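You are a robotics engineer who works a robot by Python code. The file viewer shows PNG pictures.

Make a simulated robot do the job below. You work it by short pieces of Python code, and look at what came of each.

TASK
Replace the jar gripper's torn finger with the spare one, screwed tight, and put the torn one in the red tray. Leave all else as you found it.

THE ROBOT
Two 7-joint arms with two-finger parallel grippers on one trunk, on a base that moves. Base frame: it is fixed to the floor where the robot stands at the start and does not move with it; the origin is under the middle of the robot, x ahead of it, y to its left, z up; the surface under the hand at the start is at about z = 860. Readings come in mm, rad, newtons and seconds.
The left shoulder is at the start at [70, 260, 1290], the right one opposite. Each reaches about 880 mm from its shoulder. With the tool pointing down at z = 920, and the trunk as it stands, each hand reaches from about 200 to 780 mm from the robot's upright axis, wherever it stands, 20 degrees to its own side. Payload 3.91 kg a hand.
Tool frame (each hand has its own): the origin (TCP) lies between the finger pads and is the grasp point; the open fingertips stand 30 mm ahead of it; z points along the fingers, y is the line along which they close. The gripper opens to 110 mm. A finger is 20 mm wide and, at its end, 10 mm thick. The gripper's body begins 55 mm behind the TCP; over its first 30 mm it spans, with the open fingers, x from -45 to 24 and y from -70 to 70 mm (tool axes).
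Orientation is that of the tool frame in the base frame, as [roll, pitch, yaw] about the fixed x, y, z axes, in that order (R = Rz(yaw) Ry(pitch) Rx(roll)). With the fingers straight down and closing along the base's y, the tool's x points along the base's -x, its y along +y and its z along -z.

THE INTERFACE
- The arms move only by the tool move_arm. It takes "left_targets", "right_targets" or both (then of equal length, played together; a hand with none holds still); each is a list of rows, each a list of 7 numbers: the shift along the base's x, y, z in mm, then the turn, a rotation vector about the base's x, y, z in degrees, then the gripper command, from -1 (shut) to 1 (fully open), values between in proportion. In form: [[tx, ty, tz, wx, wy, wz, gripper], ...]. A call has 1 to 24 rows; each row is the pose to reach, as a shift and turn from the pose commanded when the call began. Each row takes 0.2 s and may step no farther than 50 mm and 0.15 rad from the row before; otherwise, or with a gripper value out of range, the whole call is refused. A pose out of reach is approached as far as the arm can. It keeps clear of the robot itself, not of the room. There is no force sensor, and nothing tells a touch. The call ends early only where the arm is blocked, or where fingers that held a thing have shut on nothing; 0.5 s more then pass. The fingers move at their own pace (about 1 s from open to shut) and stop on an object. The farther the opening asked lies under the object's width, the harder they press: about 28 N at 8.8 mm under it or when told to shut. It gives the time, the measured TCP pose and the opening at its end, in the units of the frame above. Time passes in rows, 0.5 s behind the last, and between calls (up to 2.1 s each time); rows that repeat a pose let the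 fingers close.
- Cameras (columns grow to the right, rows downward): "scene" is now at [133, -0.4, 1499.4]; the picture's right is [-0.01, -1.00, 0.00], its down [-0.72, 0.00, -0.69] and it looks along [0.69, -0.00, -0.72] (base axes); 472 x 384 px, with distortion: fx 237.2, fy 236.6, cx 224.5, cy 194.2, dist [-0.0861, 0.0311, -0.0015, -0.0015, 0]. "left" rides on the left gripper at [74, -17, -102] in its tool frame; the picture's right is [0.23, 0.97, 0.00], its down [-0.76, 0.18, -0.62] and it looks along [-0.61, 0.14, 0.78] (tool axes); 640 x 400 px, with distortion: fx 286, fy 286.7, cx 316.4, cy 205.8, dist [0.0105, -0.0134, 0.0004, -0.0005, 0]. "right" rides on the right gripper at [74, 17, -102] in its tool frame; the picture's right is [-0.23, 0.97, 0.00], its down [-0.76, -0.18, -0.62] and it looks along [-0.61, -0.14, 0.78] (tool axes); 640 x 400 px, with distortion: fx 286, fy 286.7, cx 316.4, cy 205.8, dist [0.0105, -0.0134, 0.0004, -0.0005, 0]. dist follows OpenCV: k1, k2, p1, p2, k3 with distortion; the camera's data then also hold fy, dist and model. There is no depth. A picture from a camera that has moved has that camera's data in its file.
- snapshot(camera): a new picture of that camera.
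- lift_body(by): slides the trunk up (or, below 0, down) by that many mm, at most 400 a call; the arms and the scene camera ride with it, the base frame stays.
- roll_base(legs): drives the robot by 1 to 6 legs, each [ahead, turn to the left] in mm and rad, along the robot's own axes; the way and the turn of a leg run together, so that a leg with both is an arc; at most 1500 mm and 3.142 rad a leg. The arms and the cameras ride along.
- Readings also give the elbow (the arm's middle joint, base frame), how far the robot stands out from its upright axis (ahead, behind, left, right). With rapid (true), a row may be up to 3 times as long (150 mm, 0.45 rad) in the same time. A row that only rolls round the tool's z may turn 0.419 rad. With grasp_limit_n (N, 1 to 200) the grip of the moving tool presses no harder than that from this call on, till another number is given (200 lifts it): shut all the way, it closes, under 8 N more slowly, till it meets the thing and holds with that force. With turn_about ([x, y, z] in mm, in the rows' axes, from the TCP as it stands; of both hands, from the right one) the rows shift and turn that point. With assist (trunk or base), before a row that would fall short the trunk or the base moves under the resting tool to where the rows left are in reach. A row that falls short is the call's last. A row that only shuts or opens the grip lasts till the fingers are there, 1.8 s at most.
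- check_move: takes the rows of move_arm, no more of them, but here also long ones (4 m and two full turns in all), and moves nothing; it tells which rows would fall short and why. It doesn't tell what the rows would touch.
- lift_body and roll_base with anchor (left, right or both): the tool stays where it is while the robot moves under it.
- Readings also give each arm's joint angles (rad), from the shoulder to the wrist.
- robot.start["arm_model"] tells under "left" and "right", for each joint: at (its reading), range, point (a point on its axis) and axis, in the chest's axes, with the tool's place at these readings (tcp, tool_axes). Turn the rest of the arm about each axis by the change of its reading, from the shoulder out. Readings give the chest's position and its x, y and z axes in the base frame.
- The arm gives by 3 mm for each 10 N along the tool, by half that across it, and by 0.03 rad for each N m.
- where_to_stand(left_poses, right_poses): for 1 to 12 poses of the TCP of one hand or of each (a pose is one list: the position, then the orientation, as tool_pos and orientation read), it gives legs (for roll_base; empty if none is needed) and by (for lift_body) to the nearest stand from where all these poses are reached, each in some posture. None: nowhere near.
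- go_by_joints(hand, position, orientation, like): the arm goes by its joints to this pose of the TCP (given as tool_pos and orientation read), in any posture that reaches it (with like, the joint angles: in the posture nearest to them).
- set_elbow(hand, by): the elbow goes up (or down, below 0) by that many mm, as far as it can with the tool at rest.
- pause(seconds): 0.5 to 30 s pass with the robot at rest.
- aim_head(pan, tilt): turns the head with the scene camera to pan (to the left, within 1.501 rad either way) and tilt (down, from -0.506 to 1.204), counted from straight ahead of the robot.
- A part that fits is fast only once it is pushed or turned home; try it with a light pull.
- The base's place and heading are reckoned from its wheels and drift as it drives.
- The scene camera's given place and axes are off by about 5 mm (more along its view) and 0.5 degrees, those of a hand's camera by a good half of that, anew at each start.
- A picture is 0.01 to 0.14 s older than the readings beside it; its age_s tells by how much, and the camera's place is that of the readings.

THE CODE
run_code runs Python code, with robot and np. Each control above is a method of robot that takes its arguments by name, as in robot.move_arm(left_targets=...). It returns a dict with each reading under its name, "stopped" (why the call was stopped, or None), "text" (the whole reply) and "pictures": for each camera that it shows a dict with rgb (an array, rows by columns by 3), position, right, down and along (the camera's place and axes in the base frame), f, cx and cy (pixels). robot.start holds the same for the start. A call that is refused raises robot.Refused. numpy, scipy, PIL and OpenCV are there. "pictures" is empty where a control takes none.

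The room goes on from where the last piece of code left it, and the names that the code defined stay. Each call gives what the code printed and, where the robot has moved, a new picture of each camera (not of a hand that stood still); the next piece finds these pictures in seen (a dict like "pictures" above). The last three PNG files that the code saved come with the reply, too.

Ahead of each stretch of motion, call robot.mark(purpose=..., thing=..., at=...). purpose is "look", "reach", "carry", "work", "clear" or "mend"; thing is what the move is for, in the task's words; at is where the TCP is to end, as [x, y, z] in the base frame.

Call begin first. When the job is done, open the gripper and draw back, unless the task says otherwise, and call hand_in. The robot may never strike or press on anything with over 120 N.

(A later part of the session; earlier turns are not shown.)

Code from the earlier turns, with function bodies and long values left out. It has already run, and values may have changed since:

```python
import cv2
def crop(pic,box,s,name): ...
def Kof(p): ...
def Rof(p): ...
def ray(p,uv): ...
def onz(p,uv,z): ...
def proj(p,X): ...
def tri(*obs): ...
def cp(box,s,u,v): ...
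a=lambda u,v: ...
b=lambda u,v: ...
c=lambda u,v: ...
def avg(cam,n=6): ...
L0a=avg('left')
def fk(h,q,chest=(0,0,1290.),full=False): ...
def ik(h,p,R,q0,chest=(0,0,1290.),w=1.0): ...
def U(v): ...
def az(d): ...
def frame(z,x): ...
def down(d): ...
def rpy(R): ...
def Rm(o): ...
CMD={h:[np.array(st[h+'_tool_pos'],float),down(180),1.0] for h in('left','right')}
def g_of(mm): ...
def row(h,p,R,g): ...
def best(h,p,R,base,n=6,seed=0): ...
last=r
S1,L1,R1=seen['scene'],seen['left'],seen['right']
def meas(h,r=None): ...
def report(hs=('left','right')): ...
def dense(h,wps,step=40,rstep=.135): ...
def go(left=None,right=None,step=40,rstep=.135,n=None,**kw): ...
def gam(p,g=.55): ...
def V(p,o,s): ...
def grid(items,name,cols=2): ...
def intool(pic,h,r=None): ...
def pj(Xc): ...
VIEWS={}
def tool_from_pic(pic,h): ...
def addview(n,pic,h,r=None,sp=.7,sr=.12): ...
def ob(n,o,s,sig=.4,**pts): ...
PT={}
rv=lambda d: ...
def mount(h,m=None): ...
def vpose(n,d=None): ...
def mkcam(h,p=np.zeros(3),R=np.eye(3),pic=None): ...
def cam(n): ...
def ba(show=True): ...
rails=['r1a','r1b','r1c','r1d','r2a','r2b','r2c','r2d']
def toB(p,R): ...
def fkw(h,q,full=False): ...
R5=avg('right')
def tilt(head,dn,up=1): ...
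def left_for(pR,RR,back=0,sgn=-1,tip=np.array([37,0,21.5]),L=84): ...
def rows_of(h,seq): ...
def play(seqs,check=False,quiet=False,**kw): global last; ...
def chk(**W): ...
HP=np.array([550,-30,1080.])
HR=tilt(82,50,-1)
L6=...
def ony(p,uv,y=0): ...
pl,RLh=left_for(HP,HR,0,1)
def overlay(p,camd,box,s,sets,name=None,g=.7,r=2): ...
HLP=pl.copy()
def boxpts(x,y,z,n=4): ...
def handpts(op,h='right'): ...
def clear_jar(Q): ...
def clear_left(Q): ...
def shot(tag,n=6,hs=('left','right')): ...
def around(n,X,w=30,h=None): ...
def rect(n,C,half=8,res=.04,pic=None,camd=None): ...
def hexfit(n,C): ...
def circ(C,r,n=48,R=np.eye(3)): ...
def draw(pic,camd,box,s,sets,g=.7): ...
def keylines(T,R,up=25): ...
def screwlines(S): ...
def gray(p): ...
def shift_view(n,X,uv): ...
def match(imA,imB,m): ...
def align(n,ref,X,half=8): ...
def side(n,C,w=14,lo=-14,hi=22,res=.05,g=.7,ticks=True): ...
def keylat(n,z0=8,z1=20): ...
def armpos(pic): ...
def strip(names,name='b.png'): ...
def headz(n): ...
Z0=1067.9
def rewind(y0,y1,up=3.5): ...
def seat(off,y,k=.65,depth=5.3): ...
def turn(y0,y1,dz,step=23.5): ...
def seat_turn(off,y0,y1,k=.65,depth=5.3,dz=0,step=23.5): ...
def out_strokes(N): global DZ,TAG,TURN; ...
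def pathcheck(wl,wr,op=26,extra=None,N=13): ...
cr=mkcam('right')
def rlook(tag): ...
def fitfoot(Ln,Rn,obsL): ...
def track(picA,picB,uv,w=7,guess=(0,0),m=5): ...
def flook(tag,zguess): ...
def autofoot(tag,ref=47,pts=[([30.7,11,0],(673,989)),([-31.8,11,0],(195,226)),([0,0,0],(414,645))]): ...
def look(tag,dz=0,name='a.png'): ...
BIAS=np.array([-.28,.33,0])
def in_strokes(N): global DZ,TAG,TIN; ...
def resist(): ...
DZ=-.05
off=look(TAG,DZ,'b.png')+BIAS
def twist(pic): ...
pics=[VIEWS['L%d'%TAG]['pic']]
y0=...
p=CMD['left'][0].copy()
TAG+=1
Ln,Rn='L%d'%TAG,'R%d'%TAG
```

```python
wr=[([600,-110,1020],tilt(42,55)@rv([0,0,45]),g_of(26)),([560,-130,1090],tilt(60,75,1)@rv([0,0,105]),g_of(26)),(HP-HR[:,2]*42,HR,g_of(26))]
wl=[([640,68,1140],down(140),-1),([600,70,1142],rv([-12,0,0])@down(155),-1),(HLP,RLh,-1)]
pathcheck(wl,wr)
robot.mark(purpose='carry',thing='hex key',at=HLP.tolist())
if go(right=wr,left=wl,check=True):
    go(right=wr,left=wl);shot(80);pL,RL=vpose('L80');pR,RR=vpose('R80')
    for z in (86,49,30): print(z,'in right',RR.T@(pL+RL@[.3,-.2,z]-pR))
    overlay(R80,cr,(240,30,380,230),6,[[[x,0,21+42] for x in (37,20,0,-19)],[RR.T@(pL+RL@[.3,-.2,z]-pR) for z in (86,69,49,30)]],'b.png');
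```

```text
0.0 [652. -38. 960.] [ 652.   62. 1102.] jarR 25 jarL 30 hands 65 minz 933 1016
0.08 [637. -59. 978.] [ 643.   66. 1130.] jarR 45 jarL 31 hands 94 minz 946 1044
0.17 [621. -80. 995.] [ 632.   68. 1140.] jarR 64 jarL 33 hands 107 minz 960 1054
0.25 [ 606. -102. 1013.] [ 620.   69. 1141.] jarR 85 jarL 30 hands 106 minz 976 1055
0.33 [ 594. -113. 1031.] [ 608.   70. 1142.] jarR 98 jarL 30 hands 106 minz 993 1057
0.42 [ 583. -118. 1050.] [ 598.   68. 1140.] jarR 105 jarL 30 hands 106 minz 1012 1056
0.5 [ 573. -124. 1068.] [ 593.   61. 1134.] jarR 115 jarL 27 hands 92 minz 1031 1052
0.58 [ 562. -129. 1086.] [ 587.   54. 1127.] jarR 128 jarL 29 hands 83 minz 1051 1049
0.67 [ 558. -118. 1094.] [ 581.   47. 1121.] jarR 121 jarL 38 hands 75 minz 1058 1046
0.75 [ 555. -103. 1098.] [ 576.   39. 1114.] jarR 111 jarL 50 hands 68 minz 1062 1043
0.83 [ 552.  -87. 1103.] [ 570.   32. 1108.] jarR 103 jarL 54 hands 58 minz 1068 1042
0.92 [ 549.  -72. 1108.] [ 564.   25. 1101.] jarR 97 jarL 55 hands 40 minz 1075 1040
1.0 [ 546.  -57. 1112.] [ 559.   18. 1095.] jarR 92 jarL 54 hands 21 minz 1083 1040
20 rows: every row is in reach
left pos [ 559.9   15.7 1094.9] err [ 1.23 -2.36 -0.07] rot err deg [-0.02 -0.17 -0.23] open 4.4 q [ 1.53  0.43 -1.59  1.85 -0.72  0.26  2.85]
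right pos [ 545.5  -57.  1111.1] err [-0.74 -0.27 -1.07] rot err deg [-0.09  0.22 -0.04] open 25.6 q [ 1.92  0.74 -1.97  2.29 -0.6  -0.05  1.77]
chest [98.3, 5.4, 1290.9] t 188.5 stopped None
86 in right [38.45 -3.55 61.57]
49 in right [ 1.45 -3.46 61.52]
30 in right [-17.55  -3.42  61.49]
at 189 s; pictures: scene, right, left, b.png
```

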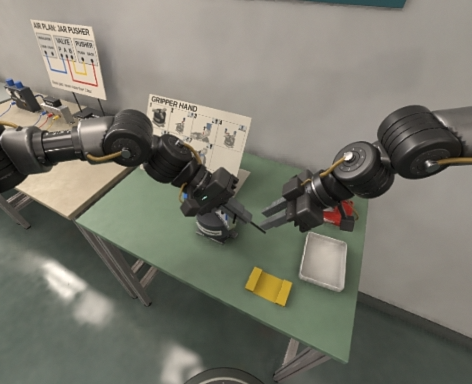

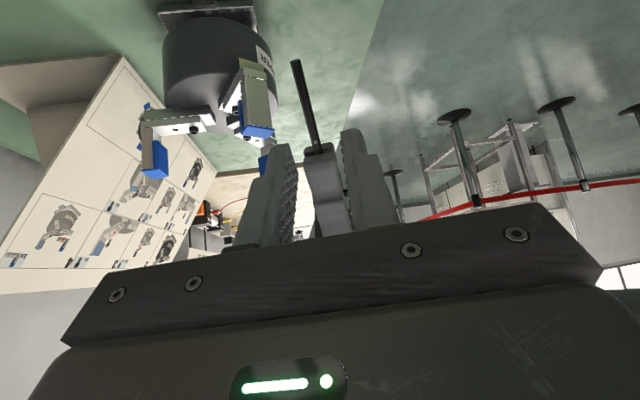

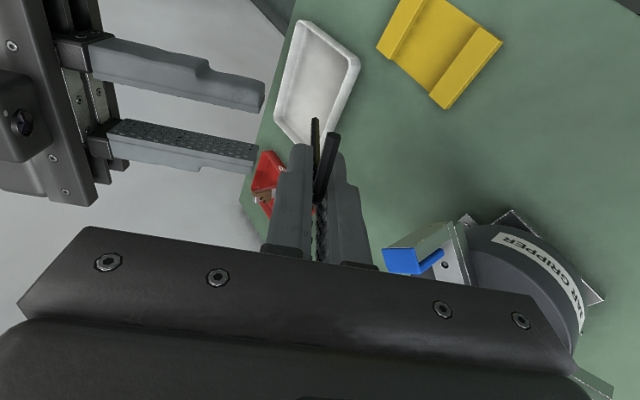

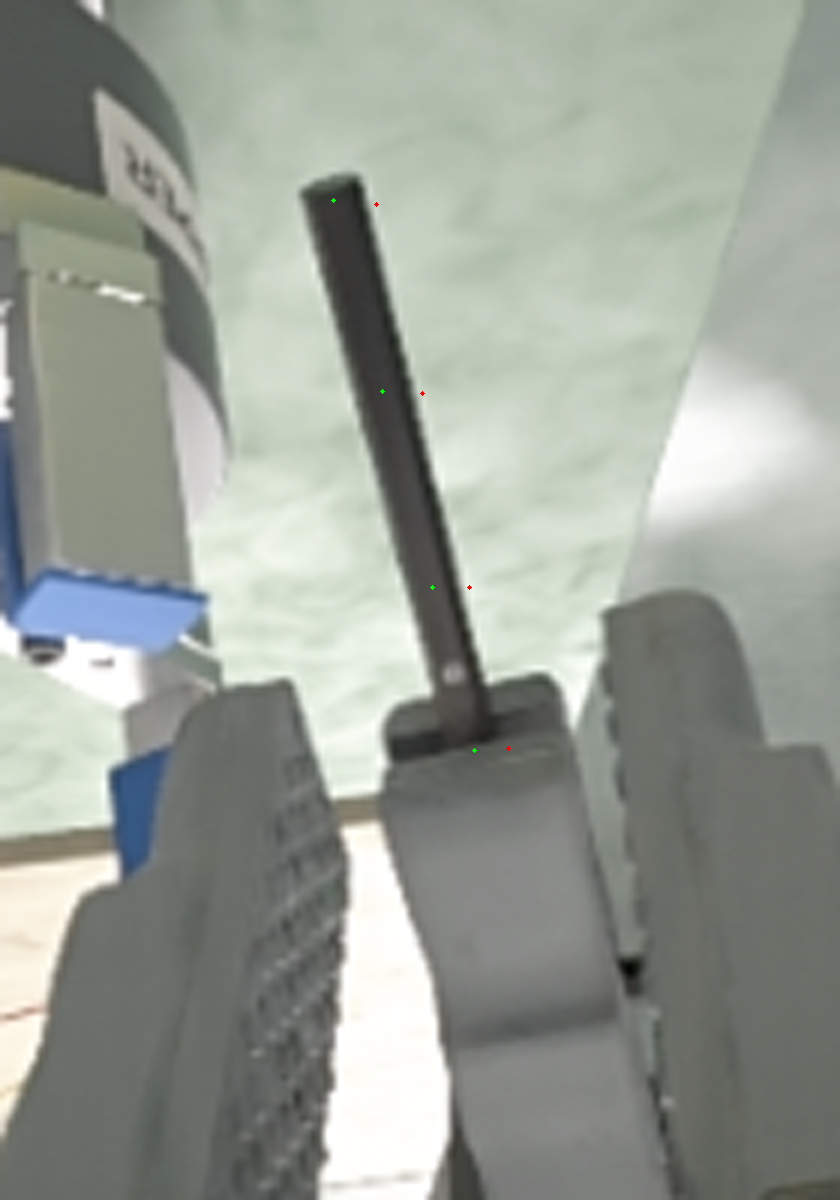

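```python
p=CMD['right'][0]+HR@[1.8,-3.1,39.5]
robot.mark(purpose='reach',thing='hex key',at=p.tolist())
go(right=[(p,HR,g_of(16))],step=15);shot(81);pL,RL=vpose('L81');pR,RR=vpose('R81')
print('in right',RR.T@(pL+RL@[.3,-.2,86]-pR))
grid([(gam(R5,.7),(250,50,380,220),5),(gam(R81,.7),(250,50,380,220),5)],'a.png')
```

```text
right pos [ 551.8  -33.2 1079.6] err [-0.85  0.19 -1.16] rot err deg [-0.04  0.21 -0.04] open 16.8 q [ 1.82  0.66 -1.97  2.24 -0.57 -0.13  1.74]
chest [98.5, 5.3, 1290.9] t 189.5 stopped None
in right [36.51 -0.77 21.49]
at 190 s; pictures: scene, right, a.png
```

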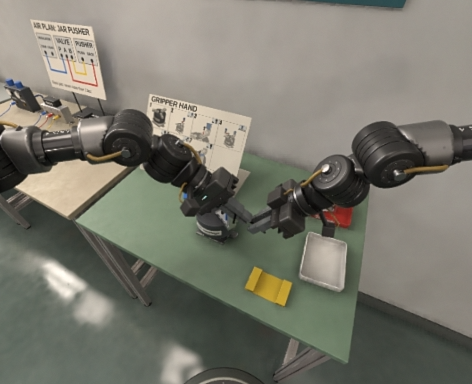

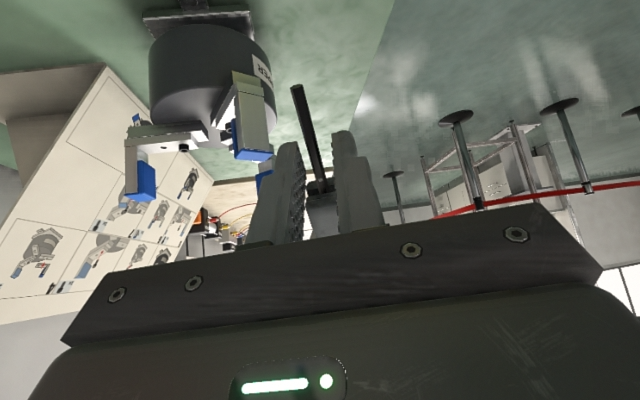

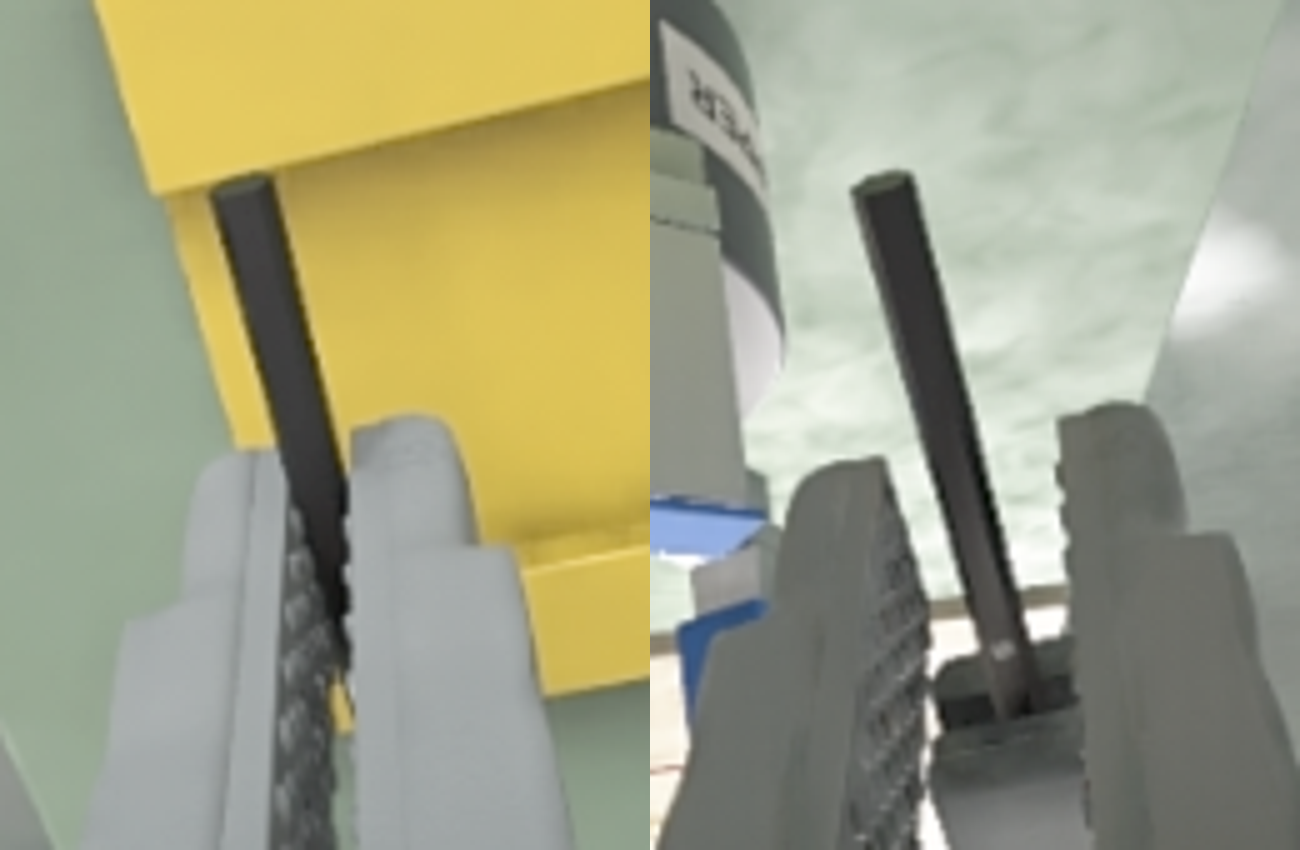

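```python
p=CMD['right'][0]+HR@[0,-.6,0]
play({'right':[(p,HR,g_of(12)),(p,HR,-1)]})
if 3.5<last['right_opening']<6.5:
    robot.mark(purpose='clear',thing='hex key',at=(HLP-RLh[:,2]*60).tolist())
    play({'left':[(HLP,RLh,g_of(26))]+[(HLP-RLh[:,2]*d,RLh,g_of(o)) for d,o in ((15,26),(38,30),(60,40))]});shot(82);report()
    grid([(gam(L6,.7),(230,40,400,210),4),(gam(L82,.7),(230,40,400,210),4)],'a.png')
```

```text
right pos [ 552.3  -33.2 1079.3] err [-0.95  0.27 -1.46] rot err deg [-0.05  0.12 -0.11] open 4.7 q [ 1.82  0.66 -1.97  2.24 -0.57 -0.12  1.73]
chest [98.3, 5.2, 1290.9] t 190.5 stopped None
left pos [ 565.9   62.6 1133.9] err [ 0.83 -0.97  0.37] rot err deg [ 0.08 -0.3   0.23] open 40.3 q [ 1.6   0.54 -1.55  1.89 -0.77  0.37  2.86]
chest [98.2, 5.3, 1290.9] t 192.3 stopped None
left pos [ 565.9   62.6 1133.9] err [ 0.83 -0.97  0.37] rot err deg [ 0.08 -0.3   0.23] open 40.3 q [ 1.6   0.54 -1.55  1.89 -0.77  0.37  2.86]
right pos [ 552.2  -33.2 1079.2] err [-1.05  0.27 -1.56] rot err deg [ 0.02  0.2  -0.04] open 4.7 q [ 1.82  0.66 -1.97  2.24 -0.57 -0.12  1.73]
chest [98.2, 5.3, 1290.9] t 192.3 stopped None
at 192 s; pictures: scene, right, left, a.png
```

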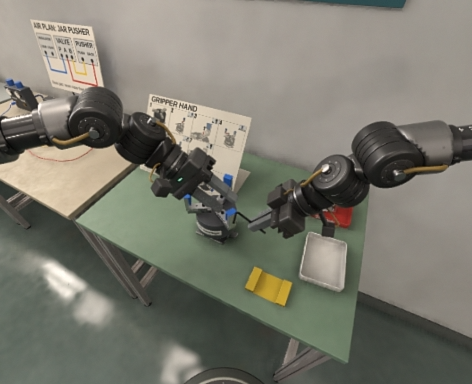

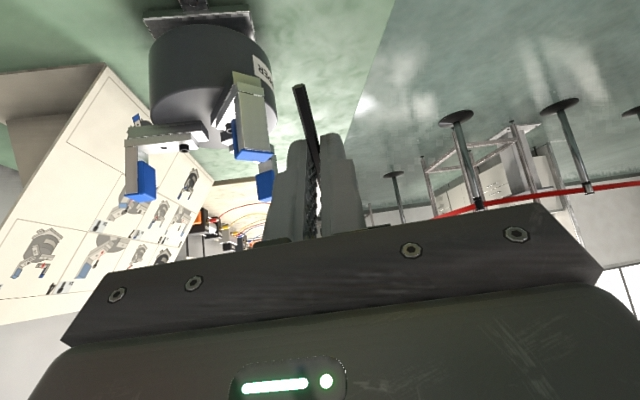

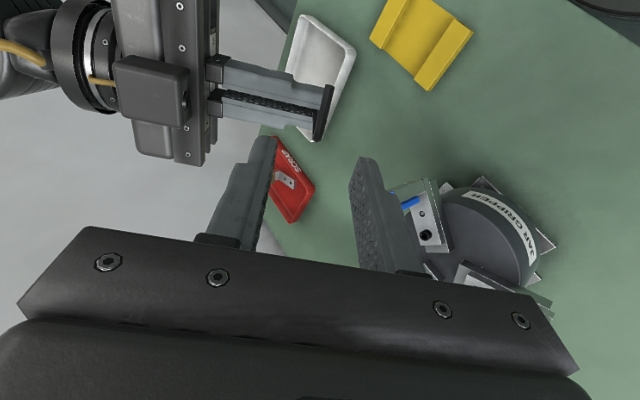

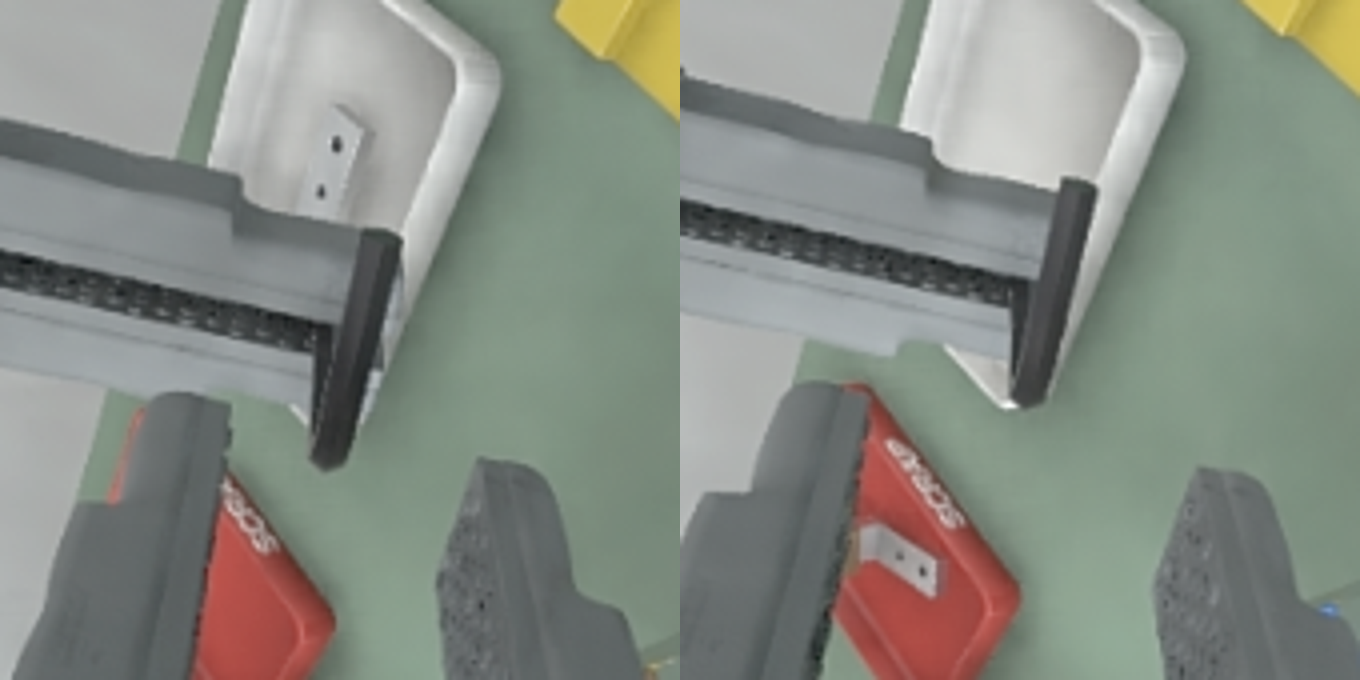

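```python
KD=np.array([487.2,-64.6,892.3])
wr=[([518,-50,1035],down(-20),-1),(KD+[0,0,60],down(68.4),-1),(KD+[0,0,20],down(68.4),-1)]
wl=[([575,230,1200],down(180),1)]
robot.mark(purpose='carry',thing='hex key',at=KD.tolist())
if go(right=wr,left=wl,step=22,rstep=.147,check=True):
    go(right=wr,left=wl,step=22,rstep=.147);shot(83,4,('right',));pR,RR=vpose('R83');print(pR+RR@[37,0,22]-PT['tip'])
    overlay(R83,cam('R83'),(230,0,490,270),4,[[PT[k] for k in rails]],'a.png',r=3);
```

```text
23 rows: every row is in reach
left pos [ 576.2  229.4 1199. ] err [ 1.2 -0.6 -1. ] rot err deg [-0.09  0.06  0.03] open 110.2 q [ 2.23  0.39 -1.99  1.85 -1.26  0.54  2.88]
right pos [489.6 -66.4 910.5] err [ 2.4 -1.8 -1.8] rot err deg [-0.19 -0.02  0.01] open 4.7 q [ 1.68  0.14 -2.21  2.09 -0.96 -0.2  -0.81]
chest [97.4, 5.5, 1290.0] t 197.3 stopped None
[ 2.68 -1.4  16.71]
at 197 s; pictures: scene, right, left, a.png
```

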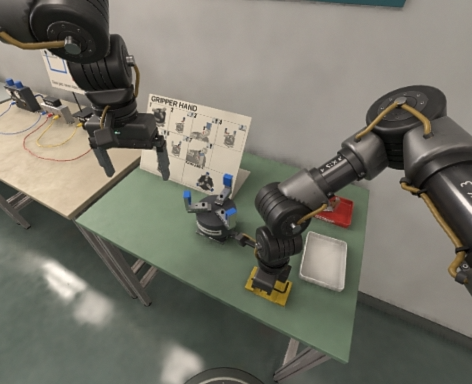

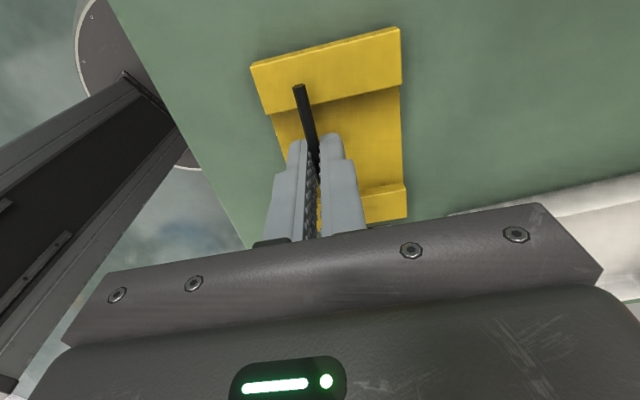

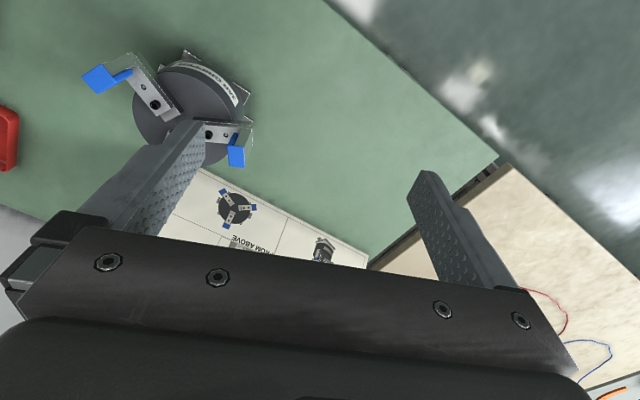

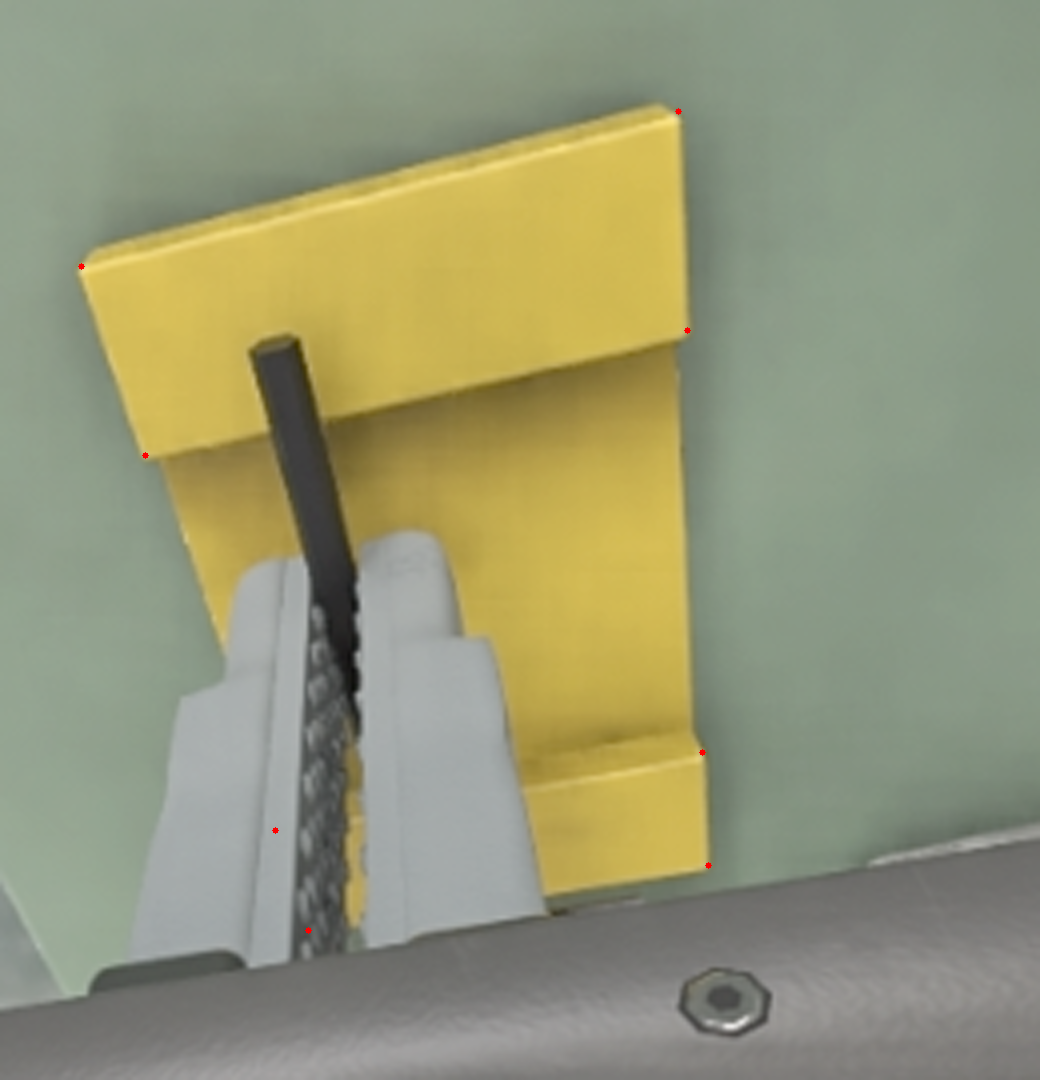

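```python
p=KD+[-1.3,.6,.3]
robot.mark(purpose='carry',thing='hex key',at=p.tolist())
play({'right':[(p+[0,0,z],down(68.4),-1) for z in (9,3,0)]})
robot.mark(purpose='clear',thing='hex key',at=[470,-190,1160])
seq=[(p,down(68.4),g_of(22)),(p+[0,0,12],down(68.4),g_of(22)),(p+[0,0,40],down(68.4),g_of(22))]
a0=p+[0,0,40];a1=np.array([470,-190,1160.])
seq+=[(a0+(a1-a0)*u,down(68.4),g_of(22+88*u)) for u in np.linspace(0,1,8)[1:]]
if play({'right':seq},check=True): play({'right':seq})
Sz=avg('scene');Rz_=avg('right');Lz=avg('left')
grid([(S1,(130,80,380,320),3),(Sz,(130,80,380,320),3)],'a.png');grid([(L0a,(60,10,290,190),3),(Lz,(60,20,290,200),3)],'b.png')
```

```text
right pos [486.9 -65.4 893. ] err [ 1.  -1.4  0.4] rot err deg [-0.19 -0.02  0.01] open 4.7 q [ 1.64  0.13 -2.23  2.07 -0.96 -0.23 -0.83]
chest [97.5, 5.7, 1290.2] t 198.1 stopped None
10 rows: every row is in reach
right pos [ 471.8 -191.6 1161. ] err [ 1.8 -1.6  1. ] rot err deg [ 0.23 -0.19  0.13] open 109.8 q [ 2.36  0.62 -2.04  2.51 -1.08  0.39 -0.83]
chest [97.3, 4.5, 1290.6] t 201.2 stopped None
at 201 s; pictures: scene, right, a.png, b.png
```

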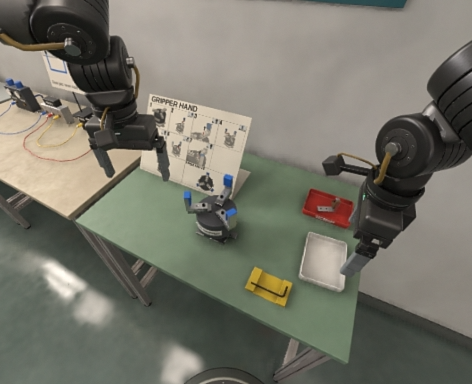

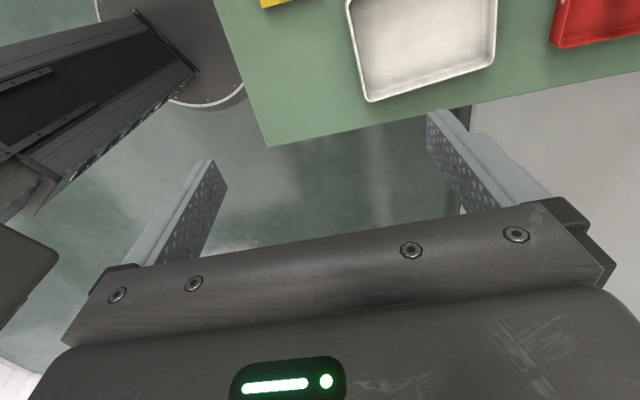

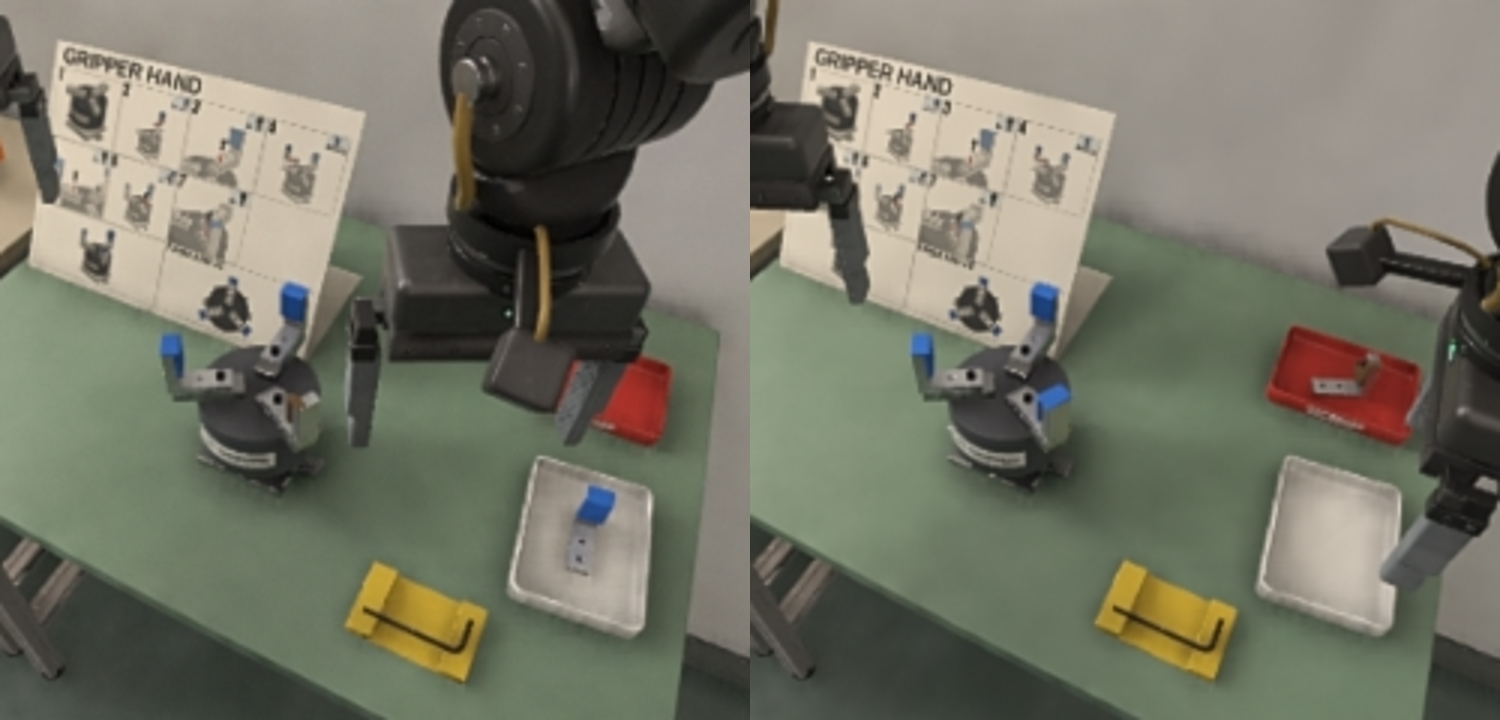

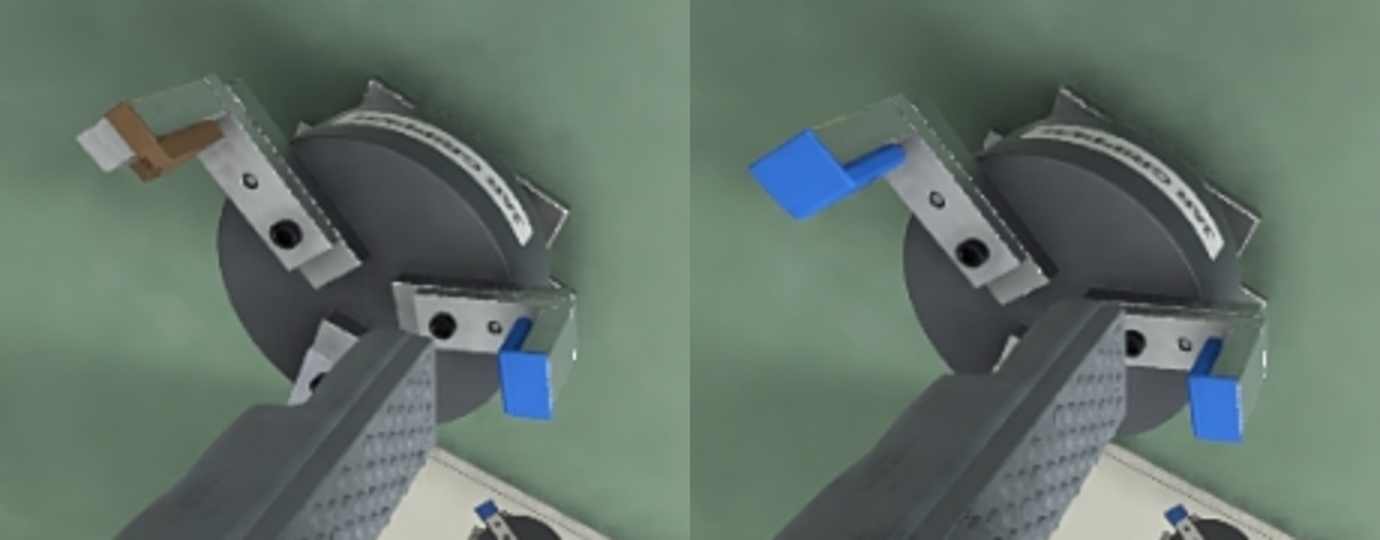

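Request:
hand_in()

```text
Handed in.
```

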